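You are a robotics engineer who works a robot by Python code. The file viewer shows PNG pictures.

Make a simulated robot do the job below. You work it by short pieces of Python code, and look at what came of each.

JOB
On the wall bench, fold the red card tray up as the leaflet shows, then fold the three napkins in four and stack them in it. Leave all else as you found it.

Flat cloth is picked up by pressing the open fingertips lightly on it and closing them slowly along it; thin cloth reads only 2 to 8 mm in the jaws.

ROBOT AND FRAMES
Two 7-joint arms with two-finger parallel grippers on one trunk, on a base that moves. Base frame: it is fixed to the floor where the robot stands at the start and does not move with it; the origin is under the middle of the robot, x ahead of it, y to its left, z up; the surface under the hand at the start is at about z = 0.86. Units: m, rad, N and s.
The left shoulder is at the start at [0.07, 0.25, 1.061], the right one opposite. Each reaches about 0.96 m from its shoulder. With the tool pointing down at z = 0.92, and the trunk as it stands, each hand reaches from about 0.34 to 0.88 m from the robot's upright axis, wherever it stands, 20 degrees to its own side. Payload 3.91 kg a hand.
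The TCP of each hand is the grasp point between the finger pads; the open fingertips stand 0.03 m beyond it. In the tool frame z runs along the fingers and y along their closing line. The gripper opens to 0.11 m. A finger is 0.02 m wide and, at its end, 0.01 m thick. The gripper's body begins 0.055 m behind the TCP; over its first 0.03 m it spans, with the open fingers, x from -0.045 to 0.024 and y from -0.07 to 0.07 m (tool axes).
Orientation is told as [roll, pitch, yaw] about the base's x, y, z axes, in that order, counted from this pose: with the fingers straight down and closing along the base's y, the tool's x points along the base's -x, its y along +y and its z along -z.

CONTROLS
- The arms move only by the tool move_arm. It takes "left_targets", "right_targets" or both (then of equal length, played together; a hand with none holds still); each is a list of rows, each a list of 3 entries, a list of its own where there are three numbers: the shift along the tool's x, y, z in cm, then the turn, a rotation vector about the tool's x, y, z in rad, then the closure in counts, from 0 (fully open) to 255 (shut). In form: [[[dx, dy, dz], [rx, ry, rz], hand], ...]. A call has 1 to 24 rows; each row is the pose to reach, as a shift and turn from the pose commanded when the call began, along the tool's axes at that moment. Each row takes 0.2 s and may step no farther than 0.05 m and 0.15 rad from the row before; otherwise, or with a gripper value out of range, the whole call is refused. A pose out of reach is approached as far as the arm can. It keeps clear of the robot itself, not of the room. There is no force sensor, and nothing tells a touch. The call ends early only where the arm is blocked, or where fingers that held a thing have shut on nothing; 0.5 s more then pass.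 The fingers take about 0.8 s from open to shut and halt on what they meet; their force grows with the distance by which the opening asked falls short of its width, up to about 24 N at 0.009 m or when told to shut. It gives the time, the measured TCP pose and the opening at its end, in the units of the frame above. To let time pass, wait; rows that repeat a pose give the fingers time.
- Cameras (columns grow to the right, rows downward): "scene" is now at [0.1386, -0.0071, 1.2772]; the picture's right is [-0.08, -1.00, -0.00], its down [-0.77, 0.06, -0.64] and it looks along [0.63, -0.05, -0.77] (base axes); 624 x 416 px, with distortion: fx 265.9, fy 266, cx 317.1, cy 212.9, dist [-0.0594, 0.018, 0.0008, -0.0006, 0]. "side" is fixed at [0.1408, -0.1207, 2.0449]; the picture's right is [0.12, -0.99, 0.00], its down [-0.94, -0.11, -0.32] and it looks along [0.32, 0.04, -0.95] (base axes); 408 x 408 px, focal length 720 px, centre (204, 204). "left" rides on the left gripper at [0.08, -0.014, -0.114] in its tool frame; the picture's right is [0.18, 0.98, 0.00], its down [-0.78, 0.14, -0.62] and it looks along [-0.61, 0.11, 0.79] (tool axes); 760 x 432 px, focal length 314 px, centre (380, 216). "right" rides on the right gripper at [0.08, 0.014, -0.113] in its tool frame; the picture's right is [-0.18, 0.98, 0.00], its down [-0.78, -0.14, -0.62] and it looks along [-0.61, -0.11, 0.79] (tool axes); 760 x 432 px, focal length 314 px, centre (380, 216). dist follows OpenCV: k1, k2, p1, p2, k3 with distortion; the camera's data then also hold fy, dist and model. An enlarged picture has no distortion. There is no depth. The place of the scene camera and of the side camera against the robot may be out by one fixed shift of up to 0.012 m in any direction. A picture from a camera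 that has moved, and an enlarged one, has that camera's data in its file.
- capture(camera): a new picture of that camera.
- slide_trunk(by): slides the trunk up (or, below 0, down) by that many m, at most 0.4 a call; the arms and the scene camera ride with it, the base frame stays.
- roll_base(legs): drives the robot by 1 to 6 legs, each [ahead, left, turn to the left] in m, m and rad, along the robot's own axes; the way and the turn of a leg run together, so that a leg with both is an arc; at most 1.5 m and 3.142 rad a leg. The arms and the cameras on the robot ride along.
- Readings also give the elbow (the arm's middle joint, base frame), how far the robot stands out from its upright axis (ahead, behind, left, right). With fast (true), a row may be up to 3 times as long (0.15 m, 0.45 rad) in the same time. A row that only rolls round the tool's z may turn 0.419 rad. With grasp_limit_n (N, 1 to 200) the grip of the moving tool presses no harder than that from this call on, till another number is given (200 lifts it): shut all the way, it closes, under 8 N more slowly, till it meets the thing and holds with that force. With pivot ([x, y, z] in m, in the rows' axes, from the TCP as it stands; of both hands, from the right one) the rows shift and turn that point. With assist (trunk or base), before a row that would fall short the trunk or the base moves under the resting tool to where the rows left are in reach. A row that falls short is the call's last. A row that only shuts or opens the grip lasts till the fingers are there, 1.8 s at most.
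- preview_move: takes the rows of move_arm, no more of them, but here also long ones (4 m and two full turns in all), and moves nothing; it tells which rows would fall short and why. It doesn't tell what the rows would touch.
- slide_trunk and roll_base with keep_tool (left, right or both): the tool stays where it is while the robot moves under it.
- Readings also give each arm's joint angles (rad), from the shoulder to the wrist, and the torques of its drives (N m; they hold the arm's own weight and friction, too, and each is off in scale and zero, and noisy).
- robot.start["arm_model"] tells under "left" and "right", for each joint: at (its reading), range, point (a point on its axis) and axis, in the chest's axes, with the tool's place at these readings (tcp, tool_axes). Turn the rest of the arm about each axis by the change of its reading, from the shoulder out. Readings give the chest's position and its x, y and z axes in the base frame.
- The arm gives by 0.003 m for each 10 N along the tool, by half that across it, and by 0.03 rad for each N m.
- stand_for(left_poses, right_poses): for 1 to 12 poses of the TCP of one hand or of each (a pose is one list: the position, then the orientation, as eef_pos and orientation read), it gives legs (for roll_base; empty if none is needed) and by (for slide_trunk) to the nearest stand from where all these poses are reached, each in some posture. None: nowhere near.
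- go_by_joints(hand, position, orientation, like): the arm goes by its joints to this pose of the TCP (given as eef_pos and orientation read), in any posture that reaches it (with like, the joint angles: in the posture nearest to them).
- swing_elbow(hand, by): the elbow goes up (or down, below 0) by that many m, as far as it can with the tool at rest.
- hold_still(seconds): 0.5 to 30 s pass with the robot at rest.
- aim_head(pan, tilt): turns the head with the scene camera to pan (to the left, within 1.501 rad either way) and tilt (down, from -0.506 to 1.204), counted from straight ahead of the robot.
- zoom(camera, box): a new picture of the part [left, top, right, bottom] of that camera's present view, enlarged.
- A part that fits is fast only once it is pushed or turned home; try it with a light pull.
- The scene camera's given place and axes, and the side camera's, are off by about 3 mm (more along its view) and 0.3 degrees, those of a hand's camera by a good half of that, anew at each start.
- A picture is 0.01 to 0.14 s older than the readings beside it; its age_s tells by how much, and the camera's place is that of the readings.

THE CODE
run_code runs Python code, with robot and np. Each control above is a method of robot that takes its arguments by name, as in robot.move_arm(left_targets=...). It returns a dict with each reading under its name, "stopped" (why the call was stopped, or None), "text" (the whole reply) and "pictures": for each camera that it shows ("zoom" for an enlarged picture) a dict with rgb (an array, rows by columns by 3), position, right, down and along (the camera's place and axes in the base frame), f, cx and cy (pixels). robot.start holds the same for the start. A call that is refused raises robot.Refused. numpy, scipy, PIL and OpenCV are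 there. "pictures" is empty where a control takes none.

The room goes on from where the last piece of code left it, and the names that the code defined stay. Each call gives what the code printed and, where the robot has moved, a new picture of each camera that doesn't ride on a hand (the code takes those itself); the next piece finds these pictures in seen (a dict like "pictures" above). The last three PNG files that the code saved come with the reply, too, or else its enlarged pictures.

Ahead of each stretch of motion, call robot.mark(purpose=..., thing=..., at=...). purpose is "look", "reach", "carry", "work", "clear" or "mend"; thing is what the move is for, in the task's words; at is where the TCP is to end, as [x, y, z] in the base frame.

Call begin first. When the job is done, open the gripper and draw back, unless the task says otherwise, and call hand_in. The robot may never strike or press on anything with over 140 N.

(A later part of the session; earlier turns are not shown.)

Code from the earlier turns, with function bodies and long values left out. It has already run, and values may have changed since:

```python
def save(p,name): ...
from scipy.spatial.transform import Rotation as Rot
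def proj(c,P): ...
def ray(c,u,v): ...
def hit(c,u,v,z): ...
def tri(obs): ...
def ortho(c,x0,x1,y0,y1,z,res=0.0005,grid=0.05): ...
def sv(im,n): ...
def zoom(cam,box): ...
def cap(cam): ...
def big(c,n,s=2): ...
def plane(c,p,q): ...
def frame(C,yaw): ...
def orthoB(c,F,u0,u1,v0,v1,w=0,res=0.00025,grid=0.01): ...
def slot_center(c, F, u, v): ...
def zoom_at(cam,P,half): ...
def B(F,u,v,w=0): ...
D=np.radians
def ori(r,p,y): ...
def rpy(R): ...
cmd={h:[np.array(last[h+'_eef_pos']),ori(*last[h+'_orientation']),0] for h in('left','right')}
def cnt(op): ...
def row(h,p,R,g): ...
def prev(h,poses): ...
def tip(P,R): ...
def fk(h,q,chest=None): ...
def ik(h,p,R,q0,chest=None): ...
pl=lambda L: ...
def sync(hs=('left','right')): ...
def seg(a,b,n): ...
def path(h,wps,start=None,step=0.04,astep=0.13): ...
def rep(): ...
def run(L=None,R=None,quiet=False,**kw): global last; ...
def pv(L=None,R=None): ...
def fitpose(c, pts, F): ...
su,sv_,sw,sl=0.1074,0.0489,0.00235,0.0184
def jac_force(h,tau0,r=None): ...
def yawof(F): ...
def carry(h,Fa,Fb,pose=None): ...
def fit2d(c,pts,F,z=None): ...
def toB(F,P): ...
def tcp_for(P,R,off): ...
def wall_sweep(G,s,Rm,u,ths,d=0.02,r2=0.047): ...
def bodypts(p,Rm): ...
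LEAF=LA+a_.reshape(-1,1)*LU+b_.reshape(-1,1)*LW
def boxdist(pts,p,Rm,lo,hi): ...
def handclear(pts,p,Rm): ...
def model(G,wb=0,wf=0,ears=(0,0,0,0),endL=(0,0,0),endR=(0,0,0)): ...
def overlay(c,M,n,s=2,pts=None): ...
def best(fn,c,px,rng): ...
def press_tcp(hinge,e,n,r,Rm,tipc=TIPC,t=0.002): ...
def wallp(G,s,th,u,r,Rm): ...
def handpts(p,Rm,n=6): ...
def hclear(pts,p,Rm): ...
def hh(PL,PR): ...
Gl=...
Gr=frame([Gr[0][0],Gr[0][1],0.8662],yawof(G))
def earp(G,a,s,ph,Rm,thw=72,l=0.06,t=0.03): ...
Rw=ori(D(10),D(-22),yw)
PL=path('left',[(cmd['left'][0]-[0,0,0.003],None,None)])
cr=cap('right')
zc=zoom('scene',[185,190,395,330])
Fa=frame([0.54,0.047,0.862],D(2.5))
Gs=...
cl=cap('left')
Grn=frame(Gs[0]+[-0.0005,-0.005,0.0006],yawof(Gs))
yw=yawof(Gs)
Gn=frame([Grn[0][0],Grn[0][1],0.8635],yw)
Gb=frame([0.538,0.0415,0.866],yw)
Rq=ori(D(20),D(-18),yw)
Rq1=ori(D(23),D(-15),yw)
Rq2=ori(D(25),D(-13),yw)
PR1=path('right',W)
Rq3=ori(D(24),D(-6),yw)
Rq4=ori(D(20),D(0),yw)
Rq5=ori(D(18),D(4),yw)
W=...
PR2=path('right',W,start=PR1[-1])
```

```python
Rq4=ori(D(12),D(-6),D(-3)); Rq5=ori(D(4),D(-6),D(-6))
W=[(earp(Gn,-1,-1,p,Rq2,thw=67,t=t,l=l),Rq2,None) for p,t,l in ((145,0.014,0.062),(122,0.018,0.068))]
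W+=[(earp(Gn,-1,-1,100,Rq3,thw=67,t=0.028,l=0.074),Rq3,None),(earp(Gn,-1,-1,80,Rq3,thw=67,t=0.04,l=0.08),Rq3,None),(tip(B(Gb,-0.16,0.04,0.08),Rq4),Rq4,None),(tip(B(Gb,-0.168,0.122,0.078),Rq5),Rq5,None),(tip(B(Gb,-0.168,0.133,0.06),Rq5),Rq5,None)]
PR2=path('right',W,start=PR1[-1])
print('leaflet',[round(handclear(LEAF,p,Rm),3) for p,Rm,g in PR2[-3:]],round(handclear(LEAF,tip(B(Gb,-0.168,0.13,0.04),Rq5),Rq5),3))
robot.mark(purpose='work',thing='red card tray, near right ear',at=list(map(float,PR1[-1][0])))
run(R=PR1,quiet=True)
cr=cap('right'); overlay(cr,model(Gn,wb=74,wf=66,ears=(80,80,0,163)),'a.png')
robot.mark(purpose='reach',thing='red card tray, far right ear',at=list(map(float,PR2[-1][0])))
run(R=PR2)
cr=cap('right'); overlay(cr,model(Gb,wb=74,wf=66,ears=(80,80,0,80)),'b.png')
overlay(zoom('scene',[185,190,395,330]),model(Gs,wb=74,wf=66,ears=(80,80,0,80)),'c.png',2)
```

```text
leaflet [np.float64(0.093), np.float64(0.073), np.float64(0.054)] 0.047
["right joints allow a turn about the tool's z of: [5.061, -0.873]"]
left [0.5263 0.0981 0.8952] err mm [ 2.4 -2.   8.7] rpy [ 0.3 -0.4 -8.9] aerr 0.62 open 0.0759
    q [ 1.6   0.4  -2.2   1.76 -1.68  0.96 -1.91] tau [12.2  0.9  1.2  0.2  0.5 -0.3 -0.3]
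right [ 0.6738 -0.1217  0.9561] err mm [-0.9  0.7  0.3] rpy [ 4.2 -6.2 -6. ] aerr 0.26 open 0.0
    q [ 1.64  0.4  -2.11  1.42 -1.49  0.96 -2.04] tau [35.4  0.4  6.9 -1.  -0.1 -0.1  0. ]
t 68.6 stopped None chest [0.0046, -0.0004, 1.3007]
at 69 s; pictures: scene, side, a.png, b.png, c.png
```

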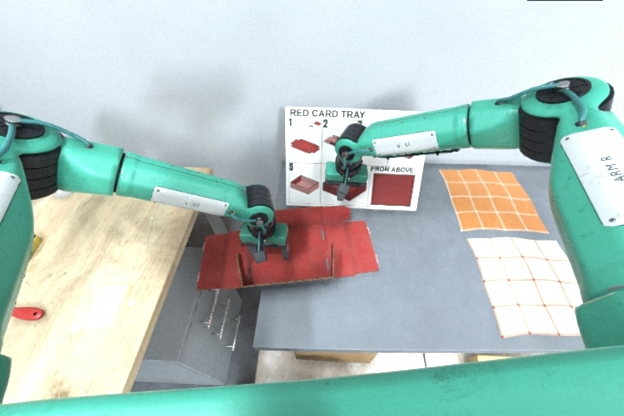

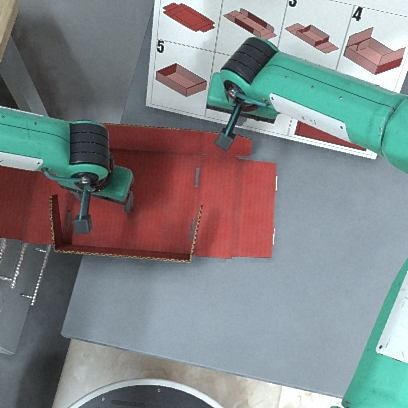

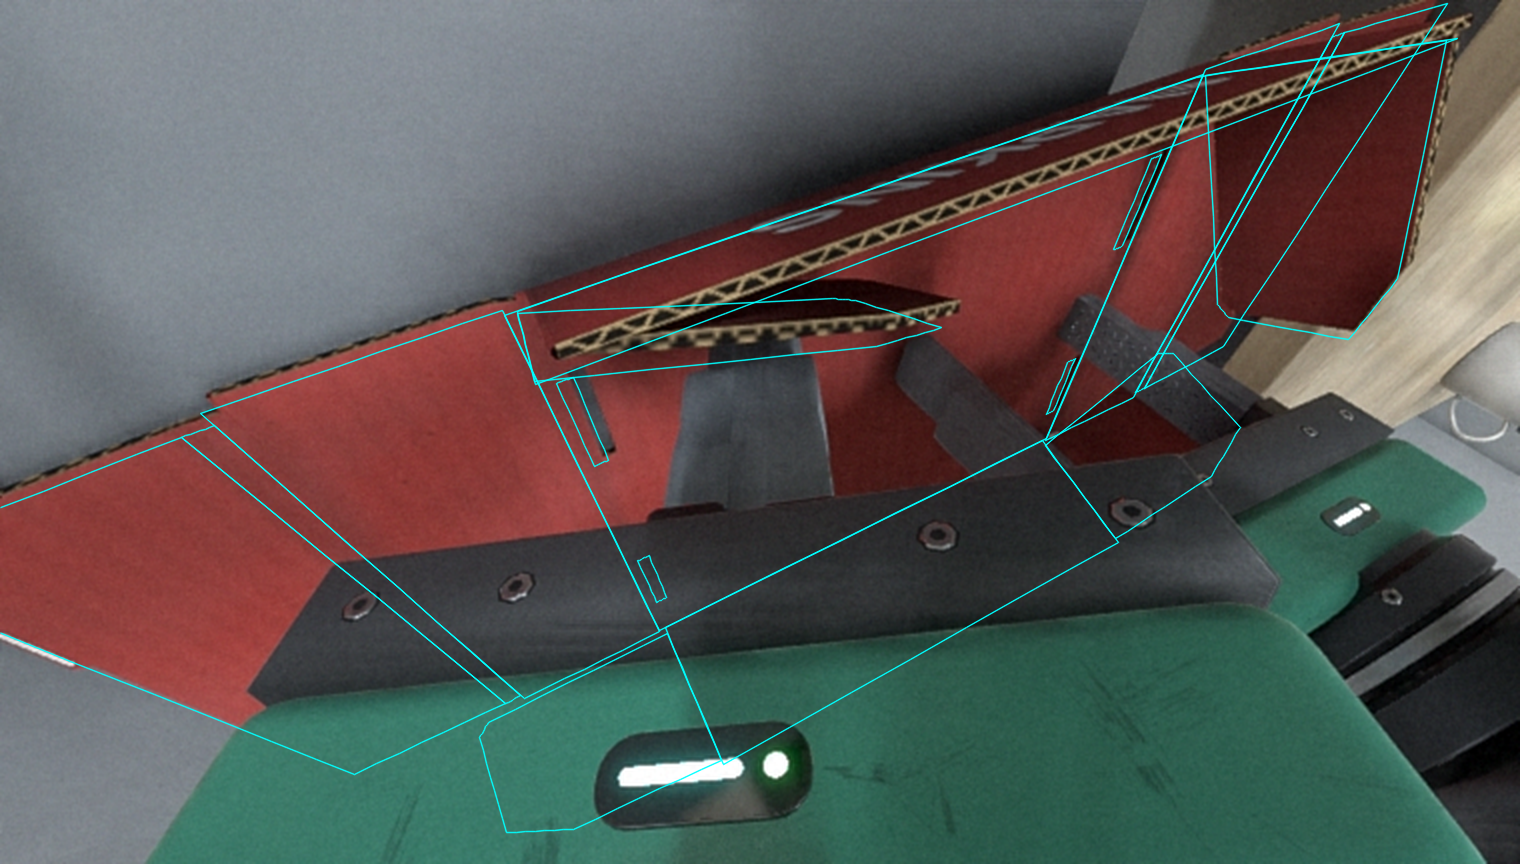

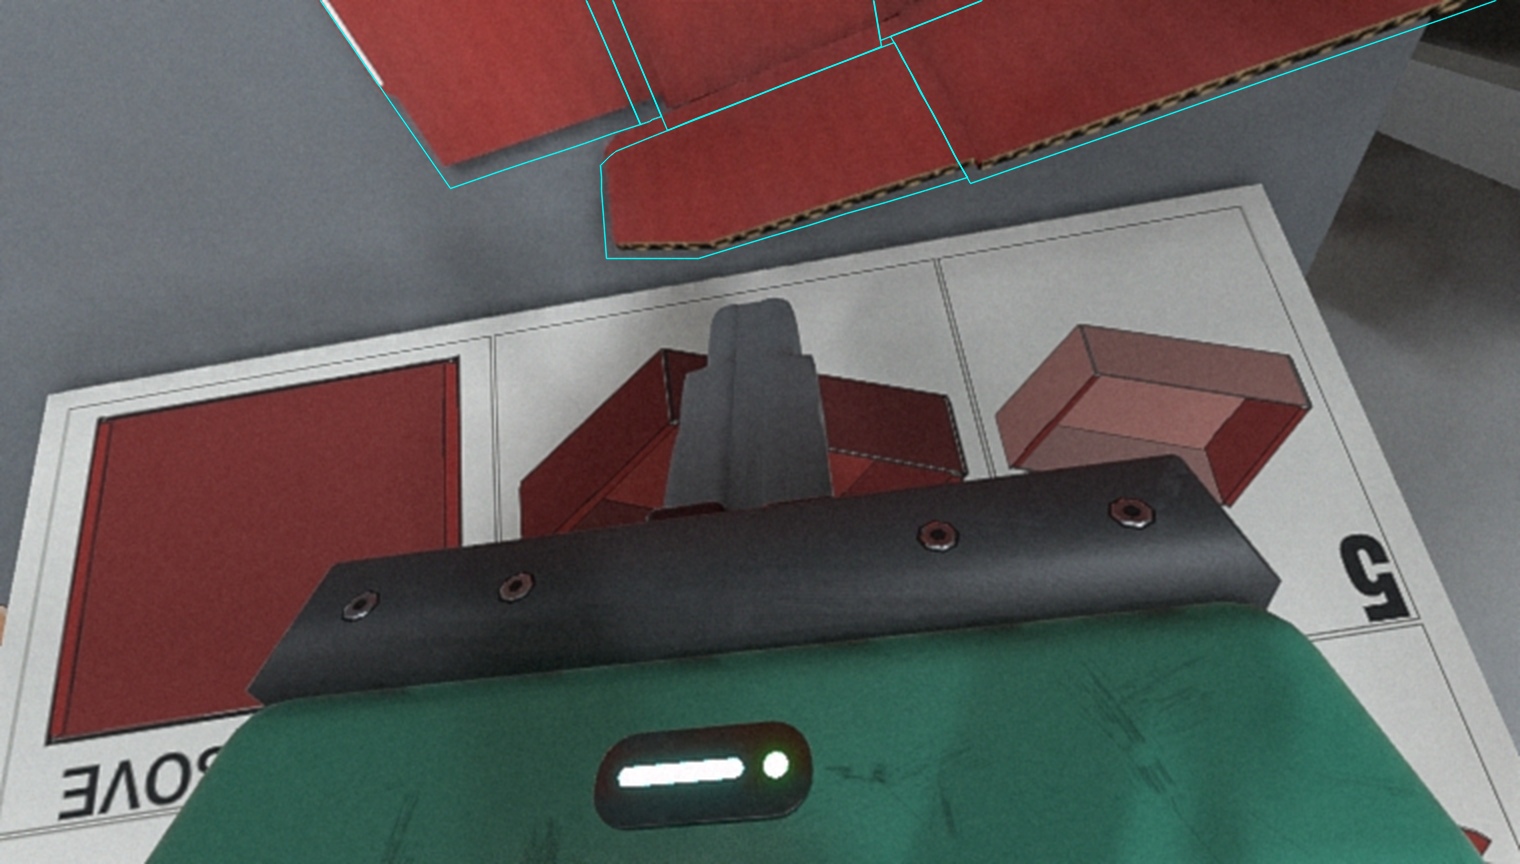

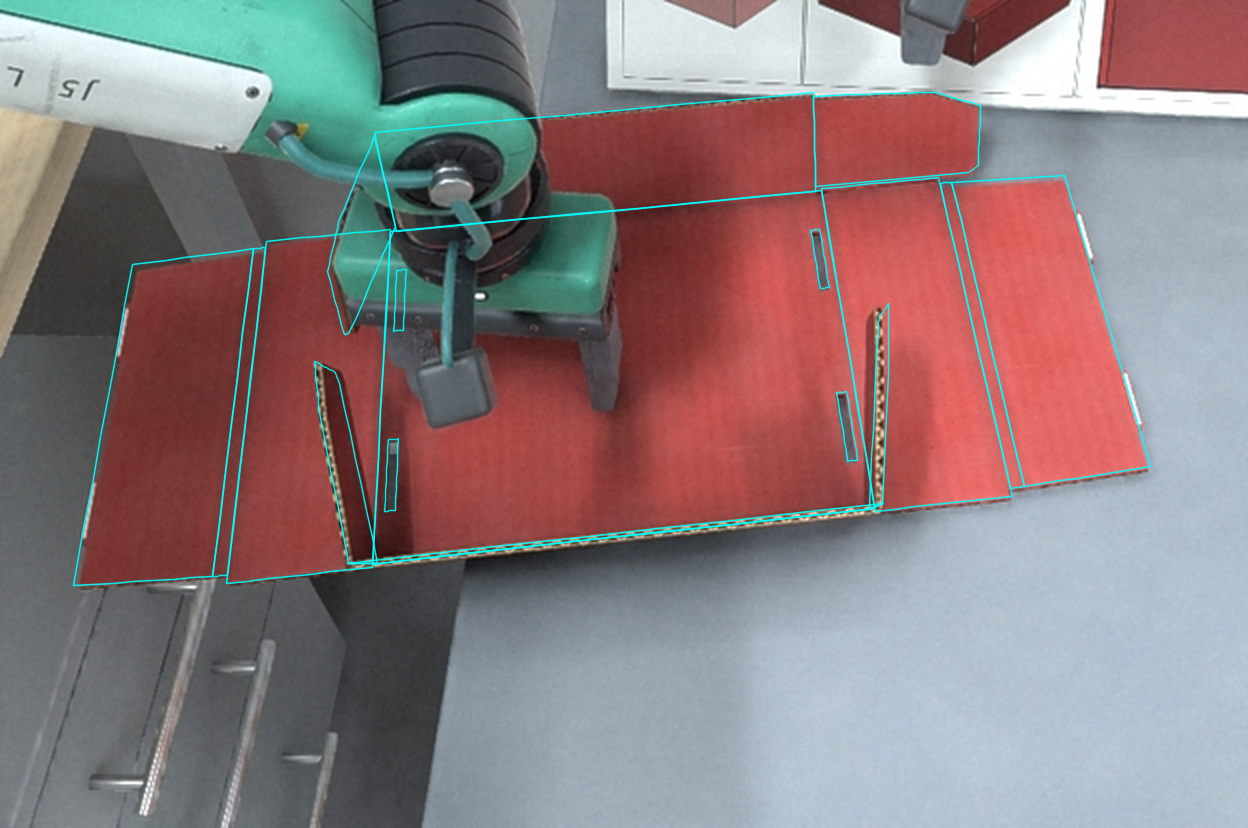

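```python
Gb=fit2d(cr,[(-0.2455,0.087,0,448/2,166/2),(-0.178,0.094,0,670/2,108/2),(-0.247,0.0635,0,381/2,84/2),(-0.111,0.0925+0.063*np.cos(D(74)),0.063*np.sin(D(74)),978/2,160/2)],Gb)
Gb=frame([0.535,0.042,0.865],D(2.3)); yw=yawof(Gb)
overlay(cr,model(Gb,wb=74,wf=66,ears=(80,80,0,80)),'b.png')
Ra=ori(D(8),D(-2),D(-4)); Rb_=ori(D(15),D(4),D(-1)); Rc=ori(D(21),D(7),yw); Rd=ori(D(25),D(9),yw)
W=[(tip(B(Gb,-0.168,0.128,0.040),Rq5),Rq5,None),(tip(B(Gb,-0.169,0.108,0.038),Rq5),Rq5,None)]
W+=[(earp(Gb,-1,1,30,Ra,thw=74,t=0.028)+0.003*Gb[2],Ra,None),(earp(Gb,-1,1,48,Rb_,thw=74,t=0.025),Rb_,None),(earp(Gb,-1,1,66,Rc,thw=74,t=0.02),Rc,None),(earp(Gb,-1,1,84,Rd,thw=74,t=0.016),Rd,None)]
W+=[(earp(Gb,-1,1,p,Rd,thw=74,t=0.013),Rd,None) for p in (101,118,133,146,157,165)]
PR1=path('right',W)
print(hh([tuple(cmd['left'])],PR1)); pv(None,PR1); print([round(handclear(LEAF,p,Rm),3) for p,Rm,g in PR1])
robot.mark(purpose='work',thing='red card tray, far right ear',at=list(map(float,PR1[-1][0])))
run(R=PR1)
cr=cap('right'); overlay(cr,model(Gb,wb=72,wf=66,ears=(80,80,163,80)),'a.png')
```

```text
fit [0.5346 0.0449 0.8658] 1.88 res [-1.4 -0.1 -1.1  0.3  1.7 -0.1  0.5 -0.1]
[0.108 0.102 0.102 0.1   0.099 0.093 0.081 0.062 0.045 0.035 0.033 0.037
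 0.043]
right 13 every row is in reach
[np.float64(0.051), np.float64(0.067), np.float64(0.072), np.float64(0.071), np.float64(0.071), np.float64(0.069), np.float64(0.074), np.float64(0.085), np.float64(0.085), np.float64(0.079), np.float64(0.071), np.float64(0.063), np.float64(0.057)]
["right joints allow a turn about the tool's z of: [5.76, -0.524]"]
left [0.5261 0.0981 0.8952] err mm [ 2.2 -2.   8.7] rpy [ 0.3 -0.4 -9. ] aerr 0.55 open 0.0759
    q [ 1.61  0.39 -2.22  1.76 -1.67  0.95 -1.91] tau [12.2  1.5  1.3  0.9  0.4 -0.3 -0.2]
right [ 0.6106 -0.0262  0.9087] err mm [-1.  -0.3  0.1] rpy [25.   9.   2.2] aerr 0.07 open 0.0
    q [ 1.42  0.38 -1.92  1.35 -1.17  0.9  -2.38] tau [33.5  0.3  7.2  1.7  0.4 -0.2  0.1]
t 71.4 stopped None chest [0.0043, -0.0001, 1.3012]
at 71 s; pictures: scene, side, b.png, a.png
```

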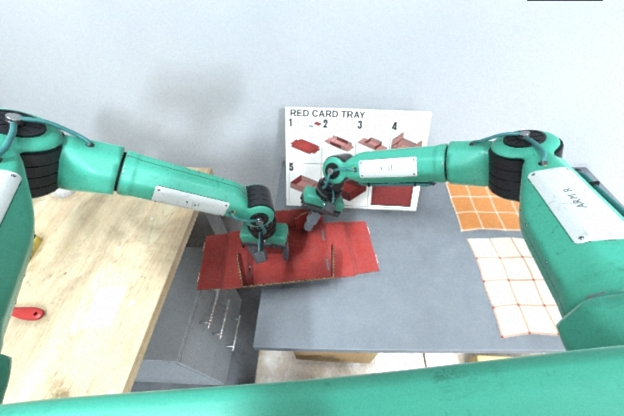

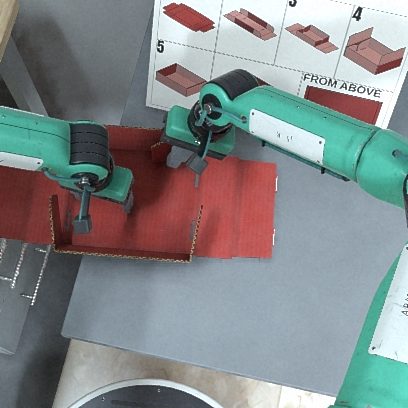

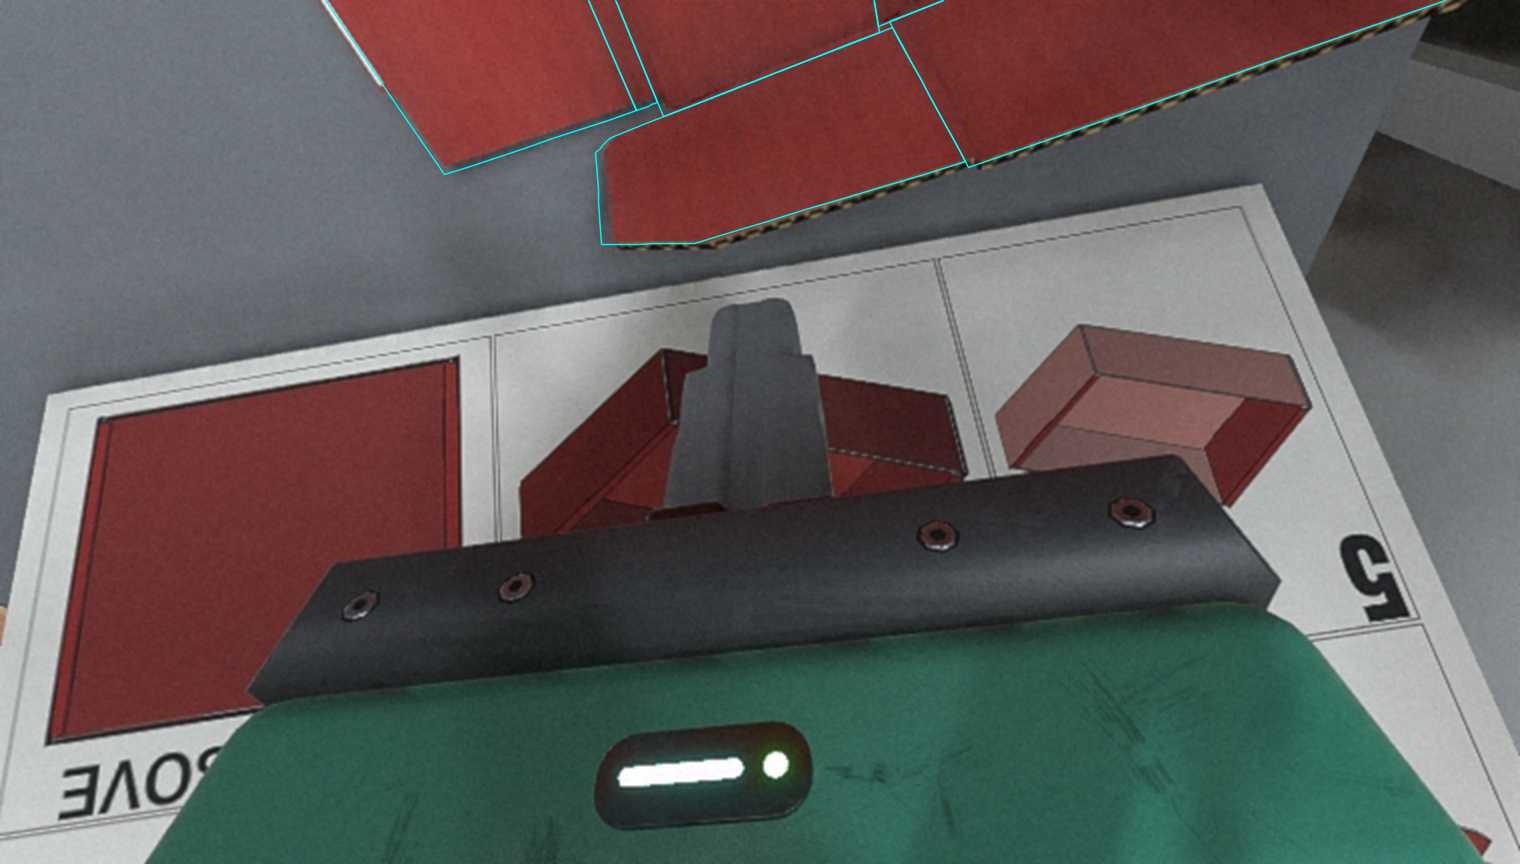

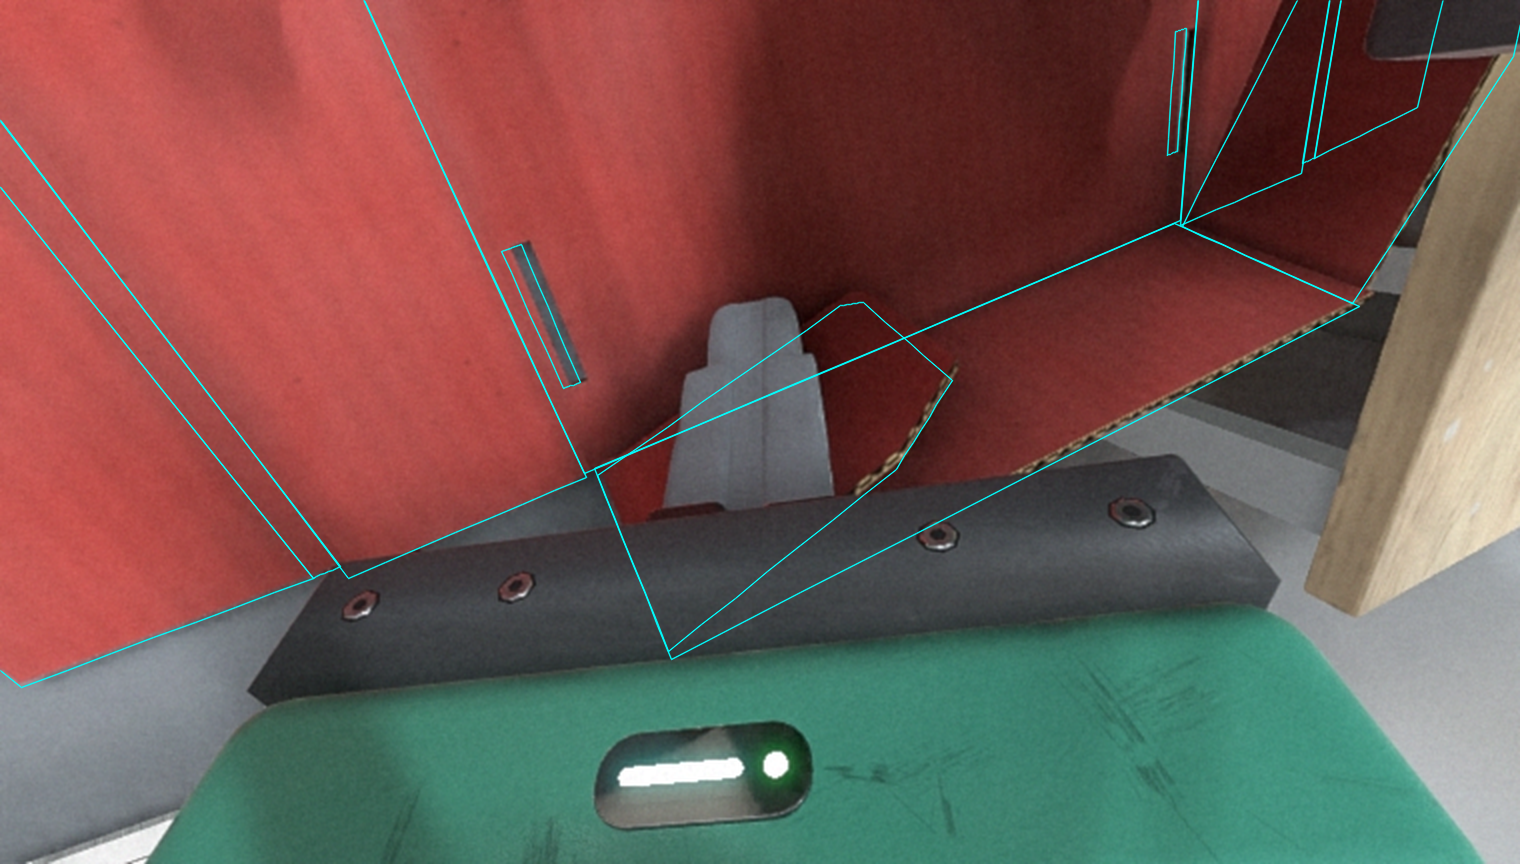

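```python
Gr=frame([0.535,0.0435,0.865],D(2.3)); yw=yawof(Gr)
def Rt(tau,a=-1,G_=None): return ori(D(-a*tau),0,yawof(G_ if G_ is not None else (Gr if a<0 else Gl)))
def PW(G,a,p,w,v=0): return B(G,a*(0.114+p),v,w)
Re_=ori(D(27),D(4),yw)
W=[(earp(Gb,-1,1,p,Rd,thw=74,t=t,l=l),Rd,None) for p,t,l in ((146,0.013,0.062),(124,0.016,0.068),(102,0.024,0.074))]
W+=[(earp(Gb,-1,1,78,Re_,thw=74,t=0.036,l=0.078),Re_,None),(tip(PW(Gr,-1,0.15,0.055),Rt(42)),Rt(42),None,0.035),(tip(PW(Gr,-1,0.152,0.018),Rt(42)),Rt(42),None,0.014)]
PR=path('right',W)
piv=np.array([0.526,0.110,0.863]); axe=np.array([np.cos(D(-5.9)),np.sin(D(-5.9)),0])
pL0=np.array([0.5255,0.0985,0.8952-0.0035]); RL0=cmd['left'][1].copy()
def seesaw(a,p0=pL0):
    Q=Rot.from_rotvec(axe*D(-a)).as_matrix(); return piv+Q@(p0-piv),Q@RL0
PL=[tuple(cmd['left'])]*4+path('left',[(pL0,None,None)]+[(*seesaw(a),None) for a in (1,2.5,4,5.5,7,8)])
print(len(PL),len(PR),hh(PL,PR)); pv(PL,PR)
robot.mark(purpose='reach',thing='red card tray, right end flap',at=list(map(float,PR[-1][0])))
run(L=PL,R=PR)
cr=cap('right'); overlay(cr,model(Gr,wb=72,wf=66,ears=(80,80,82,80)),'a.png'); big(zoom('scene',[185,180,425,340]),'b.png')
```

```text
11 11 [0.031 0.035 0.058 0.095 0.131 0.171 0.214 0.256 0.26  0.262 0.263]
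left 11 every row is in reach
right 11 every row is in reach
["left joints allow a turn about the tool's z of: [0.873, -5.061]", "right joints allow a turn about the tool's z of: [6.283, 0.0]"]
left [0.5267 0.1018 0.8968] err mm [ 0.8 -0.8  3.8] rpy [-7.1 -0.6 -9.2] aerr 0.4 open 0.0759
    q [ 1.59  0.48 -2.18  1.78 -1.64  0.86 -2.  ] tau [17.7  1.   5.6 -1.4  0.  -0.7 -0. ]
right [ 0.5459 -0.2416  0.9059] err mm [-0.6  0.7  0.6] rpy [42.   0.   2.4] aerr 0.11 open 0.0
    q [ 1.24  0.99 -1.78  1.65 -0.99  0.77 -2.96] tau [25.3  4.4  7.1  3.   0.5 -0.1  0.1]
t 74.7 stopped None chest [0.0041, -0.0009, 1.2989]
at 75 s; pictures: scene, side, a.png, b.png
```

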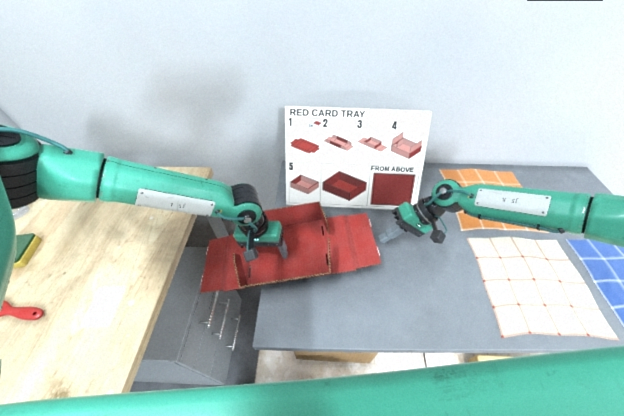

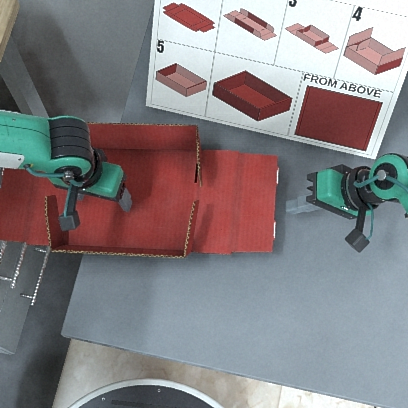

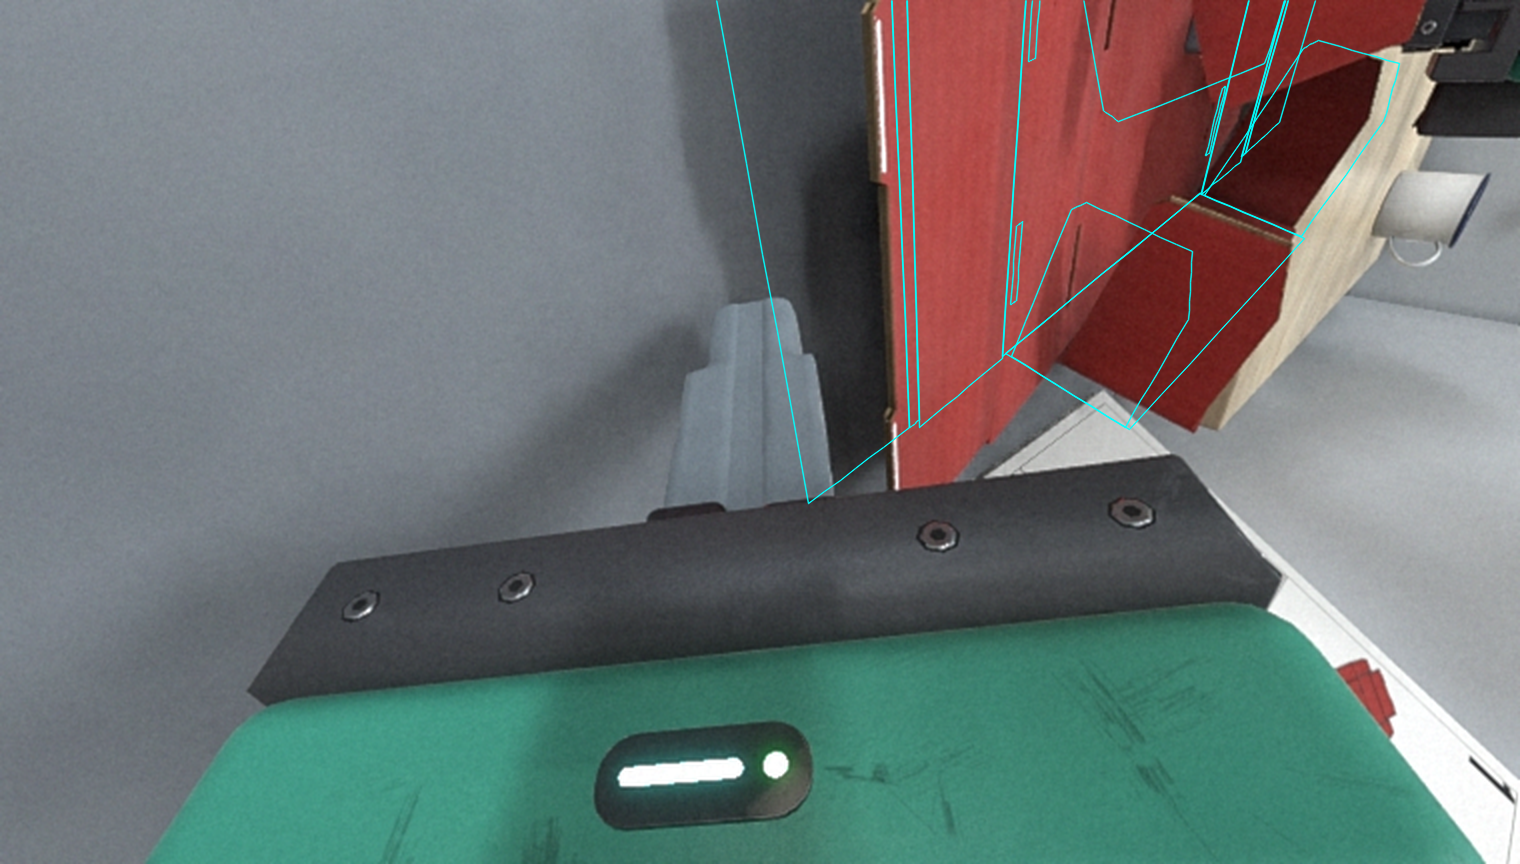

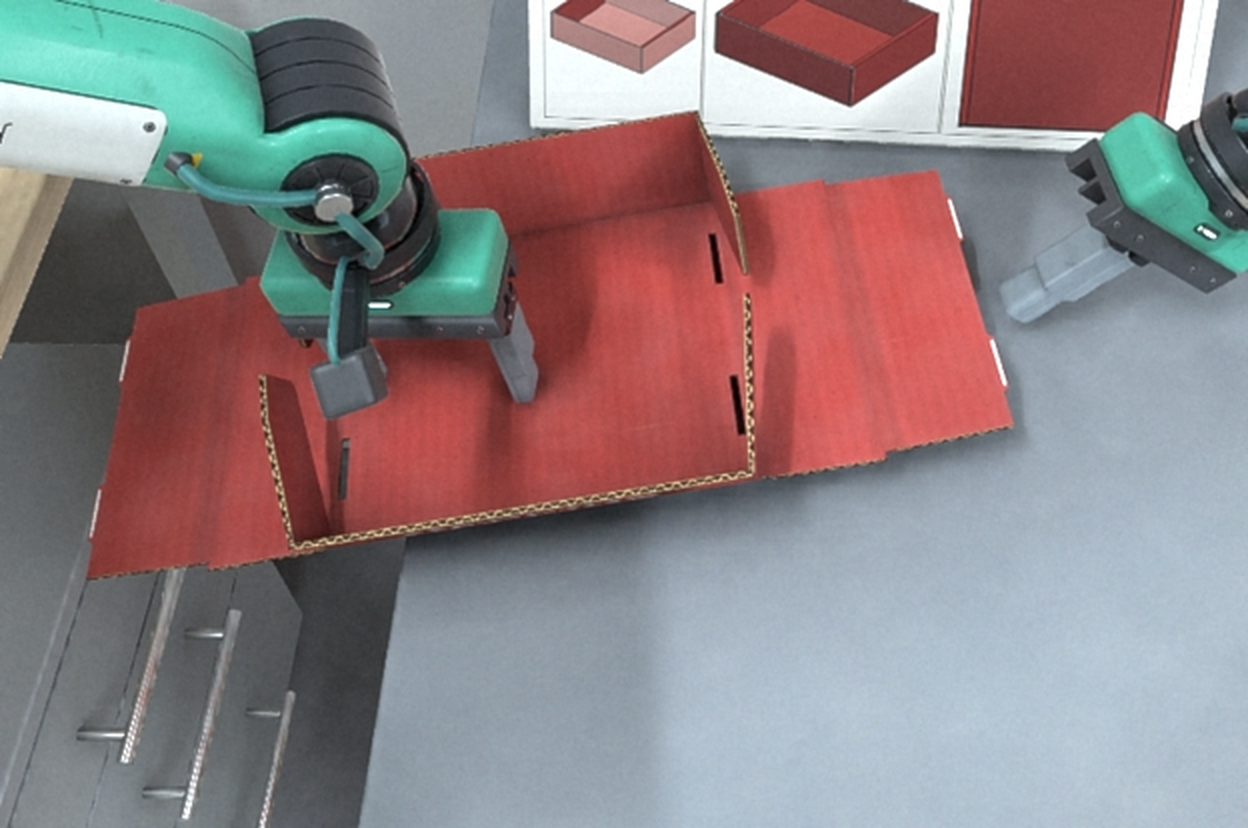

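```python
from scipy.optimize import minimize
LEN=np.array([0.064,0.0065,0.061])
def chain(th):
    t=np.cumsum(th); P=np.vstack([[0,0],np.cumsum(np.c_[np.cos(t),np.sin(t)]*LEN[:,None],0)]); return P,t
def gpts(st):
    p,w,tau,g=st; tau=D(tau); c=np.array([np.cos(tau),-np.sin(tau)]); a=np.array([np.sin(tau),np.cos(tau)]); return np.array([p,w]),c,a,g
def contacts(th,st):
    P,t=chain(th); C,c,a,g=gpts(st); out=[]
    # finger corners against panels' outer faces
    for nm,y in(('Ab',-g/2-0.008),('Ap',-g/2),('Bp',g/2),('Bb',g/2+0.008)):
        X=C+y*c
        for i in(0,2):
            e=np.array([np.cos(t[i]),np.sin(t[i])]); n=np.array([e[1],-e[0]]); s=(X-P[i])@e; d=(X-P[i])@n-0.002
            if 0<s<LEN[i] and -0.006<d<0.0: out.append((nm+str(i),-d,s,i))
    # panel corners against fingers' long faces
    for nm,X,i in(('edge',P[3]+0.002*np.array([np.sin(t[2]),-np.cos(t[2])]),2),('top',P[1]+0.002*np.array([np.sin(t[0]),-np.cos(t[0])]),0)):
        y=(X-C)@c; h=(X-C)@a
        if 0<h<0.085:
            if -g/2-0.009<y<-g/2-0.003 and nm=='edge': out.append((nm+'A',y+g/2+0.009,h,i))
            if g/2<y<g/2+0.006 and nm=='top': out.append((nm+'B',y-g/2,h,i))
    return out
def simulate(states,mu=0.6,ks=(1,1,1),th0=(0,0,0),nsub=12):
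    k=0.19*np.array(ks); th=D(np.array(th0,float)); mx=th.copy(); log=[]; anchors={}
    def Eh(x):
        r=0.575*np.maximum(0,mx-D(16)); E=0.5*k*(x-r)**2
        m=np.maximum(mx,D(16)); over=np.maximum(0,x-m); return (E-0.5*k*0.575*over**2).sum()
    for a,b in zip(states[:-1],states[1:]):
        for f in np.arange(1,nsub+1)/nsub:
            st=np.array(a)+(np.array(b)-np.array(a))*f
            def E(x):
                e=Eh(x)+50*max(0,x[0]-D(90))**2+50*max(0,-x[0])**2
                for nm,d,s,i in contacts(x,st):
                    e+=0.5*4000*d*d
                    if nm in anchors: s0,N=anchors[nm]; e+=mu*N*np.sqrt((s-s0)**2+1e-9)*min(1,d/1e-4)
                return e
            r=minimize(E,th+0.004,method='Nelder-Mead',options=dict(xatol=2e-4,fatol=1e-7,initial_simplex=th+np.vstack([np.zeros(3),0.03*np.eye(3)])))
            th=r.x; mx=np.maximum(mx,th); anchors={nm:(s,min(4000*d,8)) for nm,d,s,i in contacts(th,st)}
        log.append((np.degrees(th).round(0).tolist(),round(np.degrees(th.sum())),{n:(round(s*1000),round(N,1)) for n,(s,N) in anchors.items()}))
    return log
def fromA(Ab,tau,g):
    tau_=D(tau); c=np.array([np.cos(tau_),-np.sin(tau_)]); C=np.array(Ab)+(g/2+0.008)*c; return (C[0],C[1],tau,g)
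def fromAB(Ap,Bp):
    d=np.array(Bp)-np.array(Ap); C=(np.array(Ap)+np.array(Bp))/2; return (C[0],C[1],np.degrees(np.arctan2(-d[1],d[0])),np.linalg.norm(d))
ST=[(0.135,0.0,42,0),(0.114,0.016,42,0),fromA((0.092,0.038),44,0),fromA((0.074,0.056),45,0.004),fromA((0.054,0.072),45,0.015),fromA((0.033,0.083),46,0.028),fromA((0.012,0.089),46,0.04),
    fromA((-0.008,0.092),46,0.05),fromA((-0.027,0.091),45,0.056),fromAB((-0.040,0.083),(0.005,0.043)),fromAB((-0.048,0.073),(0.0025,0.042)),fromAB((-0.050,0.060),(0.002,0.038)),
    fromAB((-0.047,0.045),(0.002,0.031)),fromAB((-0.039,0.033),(0.002,0.025)),fromAB((-0.028,0.024),(0.002,0.021)),fromAB((-0.018,0.02),(0.002,0.019)),fromAB((-0.009,0.018),(0.002,0.018))]
for s in ST: print(np.round(s,3))
for mu,ks in((0.6,(1,1,1)),(0.3,(1,0.5,0.5)),(0.9,(1,1.5,1.5))):
    print(mu,ks)
    for l in simulate(ST,mu,ks): print('  ',l)
```

```text
[ 0.135  0.    42.     0.   ]
[1.14e-01 1.60e-02 4.20e+01 0.00e+00]
[9.8e-02 3.2e-02 4.4e+01 0.0e+00]
[8.1e-02 4.9e-02 4.5e+01 4.0e-03]
[6.5e-02 6.1e-02 4.5e+01 1.5e-02]
[4.8e-02 6.7e-02 4.6e+01 2.8e-02]
[3.1e-02 6.9e-02 4.6e+01 4.0e-02]
[1.5e-02 6.8e-02 4.6e+01 5.0e-02]
[-2.0e-03  6.6e-02  4.5e+01  5.6e-02]
[-1.8000e-02  6.3000e-02  4.1634e+01  6.0000e-02]
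[-2.3000e-02  5.7000e-02  3.1544e+01  5.9000e-02]
[-0.024  0.049 22.932  0.056]
[-0.022  0.038 15.945  0.051]
[-0.018  0.029 11.041  0.042]
[-0.013  0.022  5.711  0.03 ]
[-0.008  0.02   2.862  0.02 ]
[-0.003  0.018 -0.     0.011]
0.6 (1, 1, 1)
   ([4.0, 2.0, 2.0], 8, {})
   ([12.0, 5.0, 4.0], 21, {})
   ([23.0, 7.0, 5.0], 35, {'Bb2': (27, np.float64(0.0))})
   ([31.0, 7.0, 6.0], 45, {'Bb2': (21, np.float64(0.0))})
   ([39.0, 6.0, 4.0], 48, {})
   ([16.0, 0.0, 0.0], 16, {})
   ([16.0, 0.0, 0.0], 16, {})
   ([16.0, 0.0, 0.0], 16, {})
   ([16.0, 0.0, 0.0], 16, {})
   ([16.0, 0.0, 0.0], 16, {})
   ([16.0, 0.0, 0.0], 16, {})
   ([16.0, 0.0, 0.0], 16, {})
   ([16.0, 0.0, 0.0], 16, {})
   ([16.0, 0.0, 0.0], 16, {})
   ([16.0, 0.0, 0.0], 16, {})
   ([16.0, 0.0, 0.0], 16, {})
0.3 (1, 0.5, 0.5)
   ([3.0, 3.0, 3.0], 9, {'Bb2': (50, np.float64(0.1))})
   ([10.0, 8.0, 7.0], 25, {'Bb2': (37, np.float64(0.3))})
   ([19.0, 13.0, 10.0], 42, {'Bb2': (28, np.float64(0.6))})
   ([28.0, 14.0, 10.0], 52, {'Bb2': (21, np.float64(0.8))})
   ([37.0, 11.0, 7.0], 55, {'Bb2': (11, np.float64(1.0))})
   ([16.0, -0.0, -0.0], 16, {})
   ([16.0, 0.0, 0.0], 16, {})
   ([16.0, 0.0, 0.0], 16, {})
   ([16.0, 0.0, 0.0], 16, {})
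   ([16.0, 0.0, 0.0], 16, {})
   ([16.0, 0.0, 0.0], 16, {})
   ([16.0, 0.0, 0.0], 16, {})
   ([16.0, 0.0, 0.0], 16, {})
   ([16.0, 0.0, 0.0], 16, {})
   ([16.0, 0.0, 0.0], 16, {})
   ([16.0, 0.0, 0.0], 16, {})
0.9 (1, 1.5, 1.5)
   ([5.0, 1.0, 1.0], 8, {})
   ([13.0, 4.0, 3.0], 20, {})
   ([24.0, 4.0, 4.0], 32, {'Bb2': (27, np.float64(0.0))})
   ([33.0, 5.0, 3.0], 41, {})
   ([39.0, 4.0, 2.0], 45, {})
   ([16.0, 0.0, -0.0], 16, {})
   ([16.0, 0.0, -0.0], 16, {})
   ([16.0, 0.0, -0.0], 16, {})
   ([16.0, 0.0, -0.0], 16, {})
   ([16.0, 0.0, -0.0], 16, {})
   ([16.0, 0.0, -0.0], 16, {})
   ([16.0, 0.0, -0.0], 16, {})
   ([16.0, 0.0, -0.0], 16, {})
   ([16.0, 0.0, -0.0], 16, {})
   ([16.0, 0.0, -0.0], 16, {})
   ([16.0, 0.0, -0.0], 16, {})
at 75 s; pictures: none, as the robot has not moved
```

```python
ST0=[(0.122,-0.03,42,0)]+ST[1:]
np.set_printoptions(suppress=True)
for mu,ks in((0.6,(1,1,1)),(0.3,(1,0.5,0.5)),(0.9,(1,1.5,1.5))):
    print(mu,ks)
    for l in simulate(ST0,mu,ks,nsub=25): print('  ',l[0],l[1],{k:(a,float(b)) for k,(a,b) in l[2].items()})
```

```text
0.6 (1, 1, 1)
   [13.0, 7.0, 6.0] 26 {'edgeA': (25, 0.1)}
   [20.0, 10.0, 9.0] 39 {'edgeA': (33, 0.5)}
   [34.0, 8.0, 6.0] 49 {'Ab2': (23, 1.0)}
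   [50.0, 9.0, 7.0] 66 {'Ab2': (20, 1.1)}
   [65.0, 10.0, 7.0] 82 {'Ab2': (19, 1.2)}
   [78.0, 12.0, 9.0] 98 {'Ab2': (20, 1.4)}
   [89.0, 14.0, 11.0] 114 {'Ab2': (23, 1.5)}
   [90.0, 32.0, 20.0] 142 {'Ap2': (24, 2.4)}
   [85.0, 42.0, 36.0] 163 {'Ap2': (44, 1.8), 'Bp0': (43, 1.9)}
   [90.0, 48.0, 39.0] 176 {'Ap2': (44, 1.9)}
   [90.0, 56.0, 46.0] 192 {'Ap2': (45, 2.1), 'Bp0': (38, 0.1)}
   [89.0, 65.0, 56.0] 209 {'Ap2': (48, 2.3), 'Bp0': (31, 2.0)}
   [88.0, 73.0, 64.0] 225 {'Ap2': (48, 2.5), 'Bp0': (25, 3.3)}
   [86.0, 81.0, 72.0] 239 {'Ap2': (49, 2.7), 'Bp0': (21, 5.6), 'topB': (43, 0.0)}
   [87.0, 81.0, 86.0] 254 {'Ap2': (48, 3.2), 'Bp0': (19, 3.4), 'topB': (45, 2.6)}
   [89.0, 86.0, 92.0] 267 {'Ap2': (47, 3.4), 'Bp0': (18, 0.9), 'topB': (46, 3.3)}
0.3 (1, 0.5, 0.5)
   [9.0, 10.0, 9.0] 29 {'edgeA': (24, 0.1)}
   [14.0, 16.0, 15.0] 45 {'edgeA': (30, 0.3)}
   [29.0, 18.0, 14.0] 61 {'Ab2': (24, 0.9)}
   [42.0, 27.0, 17.0] 85 {'Ab2': (24, 1.1)}
   [36.0, 45.0, 38.0] 119 {}
   [33.0, 53.0, 48.0] 133 {}
   [21.0, 73.0, 55.0] 148 {'Bb2': (27, 2.0)}
   [20.0, 77.0, 67.0] 165 {'Bb2': (37, 1.7)}
   [19.0, 78.0, 73.0] 170 {'Bb2': (50, 1.3)}
   [21.0, 78.0, 73.0] 172 {'Bb2': (50, 1.3)}
   [19.0, 79.0, 75.0] 174 {'Bb2': (51, 1.3)}
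   [17.0, 82.0, 79.0] 177 {'Bb2': (51, 1.4)}
   [15.0, 84.0, 82.0] 182 {'Bb2': (51, 1.4)}
   [15.0, 86.0, 84.0] 185 {'Bb2': (51, 1.5)}
   [15.0, 87.0, 85.0] 186 {'Bb2': (51, 1.5)}
   [15.0, 87.0, 86.0] 187 {'Bb2': (51, 1.5)}
0.9 (1, 1.5, 1.5)
   [14.0, 5.0, 5.0] 24 {'edgeA': (26, 0.0)}
   [23.0, 7.0, 6.0] 36 {'edgeA': (34, 0.5)}
   [35.0, 6.0, 5.0] 47 {'Ab2': (22, 0.6)}
   [52.0, 6.0, 4.0] 62 {'Ab2': (20, 1.1)}
   [66.0, 7.0, 5.0] 78 {'Ab2': (19, 1.2)}
   [80.0, 8.0, 6.0] 93 {'Ab2': (19, 1.4)}
   [90.0, 12.0, 9.0] 111 {'Ab2': (23, 1.9)}
   [90.0, 32.0, 19.0] 141 {'Ab2': (32, 0.1), 'Ap2': (24, 3.4)}
   [90.0, 39.0, 31.0] 161 {'Ap2': (38, 2.9)}
   [90.0, 48.0, 37.0] 175 {'Ap2': (43, 2.8)}
   [90.0, 57.0, 44.0] 191 {'Ap2': (45, 3.0)}
   [90.0, 66.0, 53.0] 209 {'Ap2': (46, 3.3)}
   [88.0, 72.0, 64.0] 225 {'Ap2': (48, 3.7), 'Bp0': (25, 3.1)}
   [87.0, 81.0, 72.0] 240 {'Ap2': (48, 4.0), 'Bp0': (21, 4.9)}
   [87.0, 80.0, 86.0] 253 {'Ap2': (48, 4.8), 'Bp0': (19, 3.7), 'topB': (45, 3.6)}
   [89.0, 84.0, 93.0] 266 {'Ap2': (47, 5.2), 'Bp0': (18, 1.1), 'topB': (46, 4.1)}
at 75 s; pictures: none, as the robot has not moved
```

```python
def stpose(G,a,st,v=0):
    p,w,tau,g=st; Rm=ori(D(-a*tau),0,yawof(G)); return (tip(PW(G,a,p,w,v),Rm),Rm,cnt(g))
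allR=path('right',[stpose(Gr,-1,s) for s in ST[1:]])
print(robot.preview_move(right_targets=[row('right',p,Rm,0) for p,Rm,g in allR[:24]])['text'])
print(hh([(pL0-[0,0,0.005],RL0,0)],allR))
PR=path('right',[(*stpose(Gr,-1,(0.134,0.015,42,0)),0.02),(*stpose(Gr,-1,ST[1]),0.02),stpose(Gr,-1,(0.110,0.020,42,0)),stpose(Gr,-1,(0.106,0.024,43,0)),stpose(Gr,-1,(0.102,0.028,43,0)),stpose(Gr,-1,ST[2])])
PL=[tuple(cmd['left'])]*2+path('left',[(*seesaw(a),None) for a in (5.5,3,0.5)]+[(pL0-[0,0,0.0045],RL0,None)])
PR+=path('right',[stpose(Gr,-1,s) for s in ST[3:5]],start=PR[-1])
print(len(PL),len(PR))
```

```text
every row is in reach
[0.21  0.197 0.183 0.169 0.156 0.14  0.124 0.105 0.084 0.071 0.059 0.048
 0.038 0.024 0.02  0.017 0.018 0.017]
6 9
at 75 s; pictures: scene, side
```

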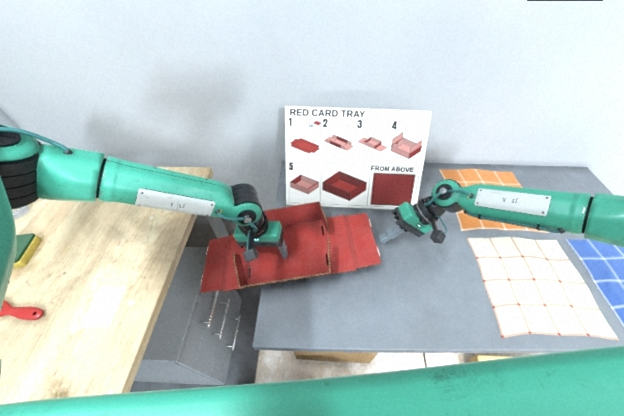

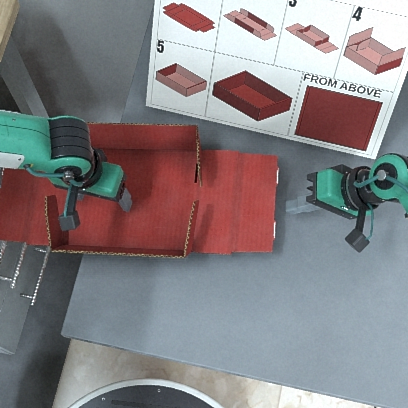

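```python
PR=PR[:6]+path('right',[stpose(Gr,-1,fromA((0.074,0.056),45,0)),stpose(Gr,-1,fromA((0.054,0.072),45,0.016))],start=PR[5])
robot.mark(purpose='work',thing='red card tray, right end wall',at=list(map(float,PR[-1][0])))
run(L=PL,R=PR)
Gs=frame([0.5405,0.0465,0.862],D(2.3))
cr=cap('right'); overlay(cr,model(Gr,wb=72,wf=66,ears=(80,80,82,80),endR=(50,9,7)),'a.png'); overlay(zoom('scene',[230,180,410,300]),model(Gs,wb=72,wf=66,ears=(80,80,82,80),endR=(50,9,7)),'b.png')
```

```text
["left joints allow a turn about the tool's z of: [1.047, -5.061]", "right joints allow a turn about the tool's z of: [6.283, -0.349]"]
left [0.5265 0.097  0.8953] err mm [ 1.  -1.5  8.1] rpy [ 0.4 -0.1 -9.1] aerr 0.24 open 0.0745
    q [ 1.61  0.39 -2.21  1.75 -1.67  0.96 -1.92] tau [14.1  0.6  3.3 -2.1 -0.1 -1.  -0.1]
right [ 0.5424 -0.1572  0.9473] err mm [-0.6 -0.3  0.4] rpy [44.8 -0.4  2.2] aerr 0.46 open 0.0156
    q [ 1.33  0.9  -1.83  1.76 -1.03  0.67 -2.76] tau [25.2  1.7  8.1  3.6  0.8 -0.2 -0. ]
t 76.9 stopped None chest [0.0031, -0.0012, 1.2995]
at 77 s; pictures: scene, side, a.png, b.png
```

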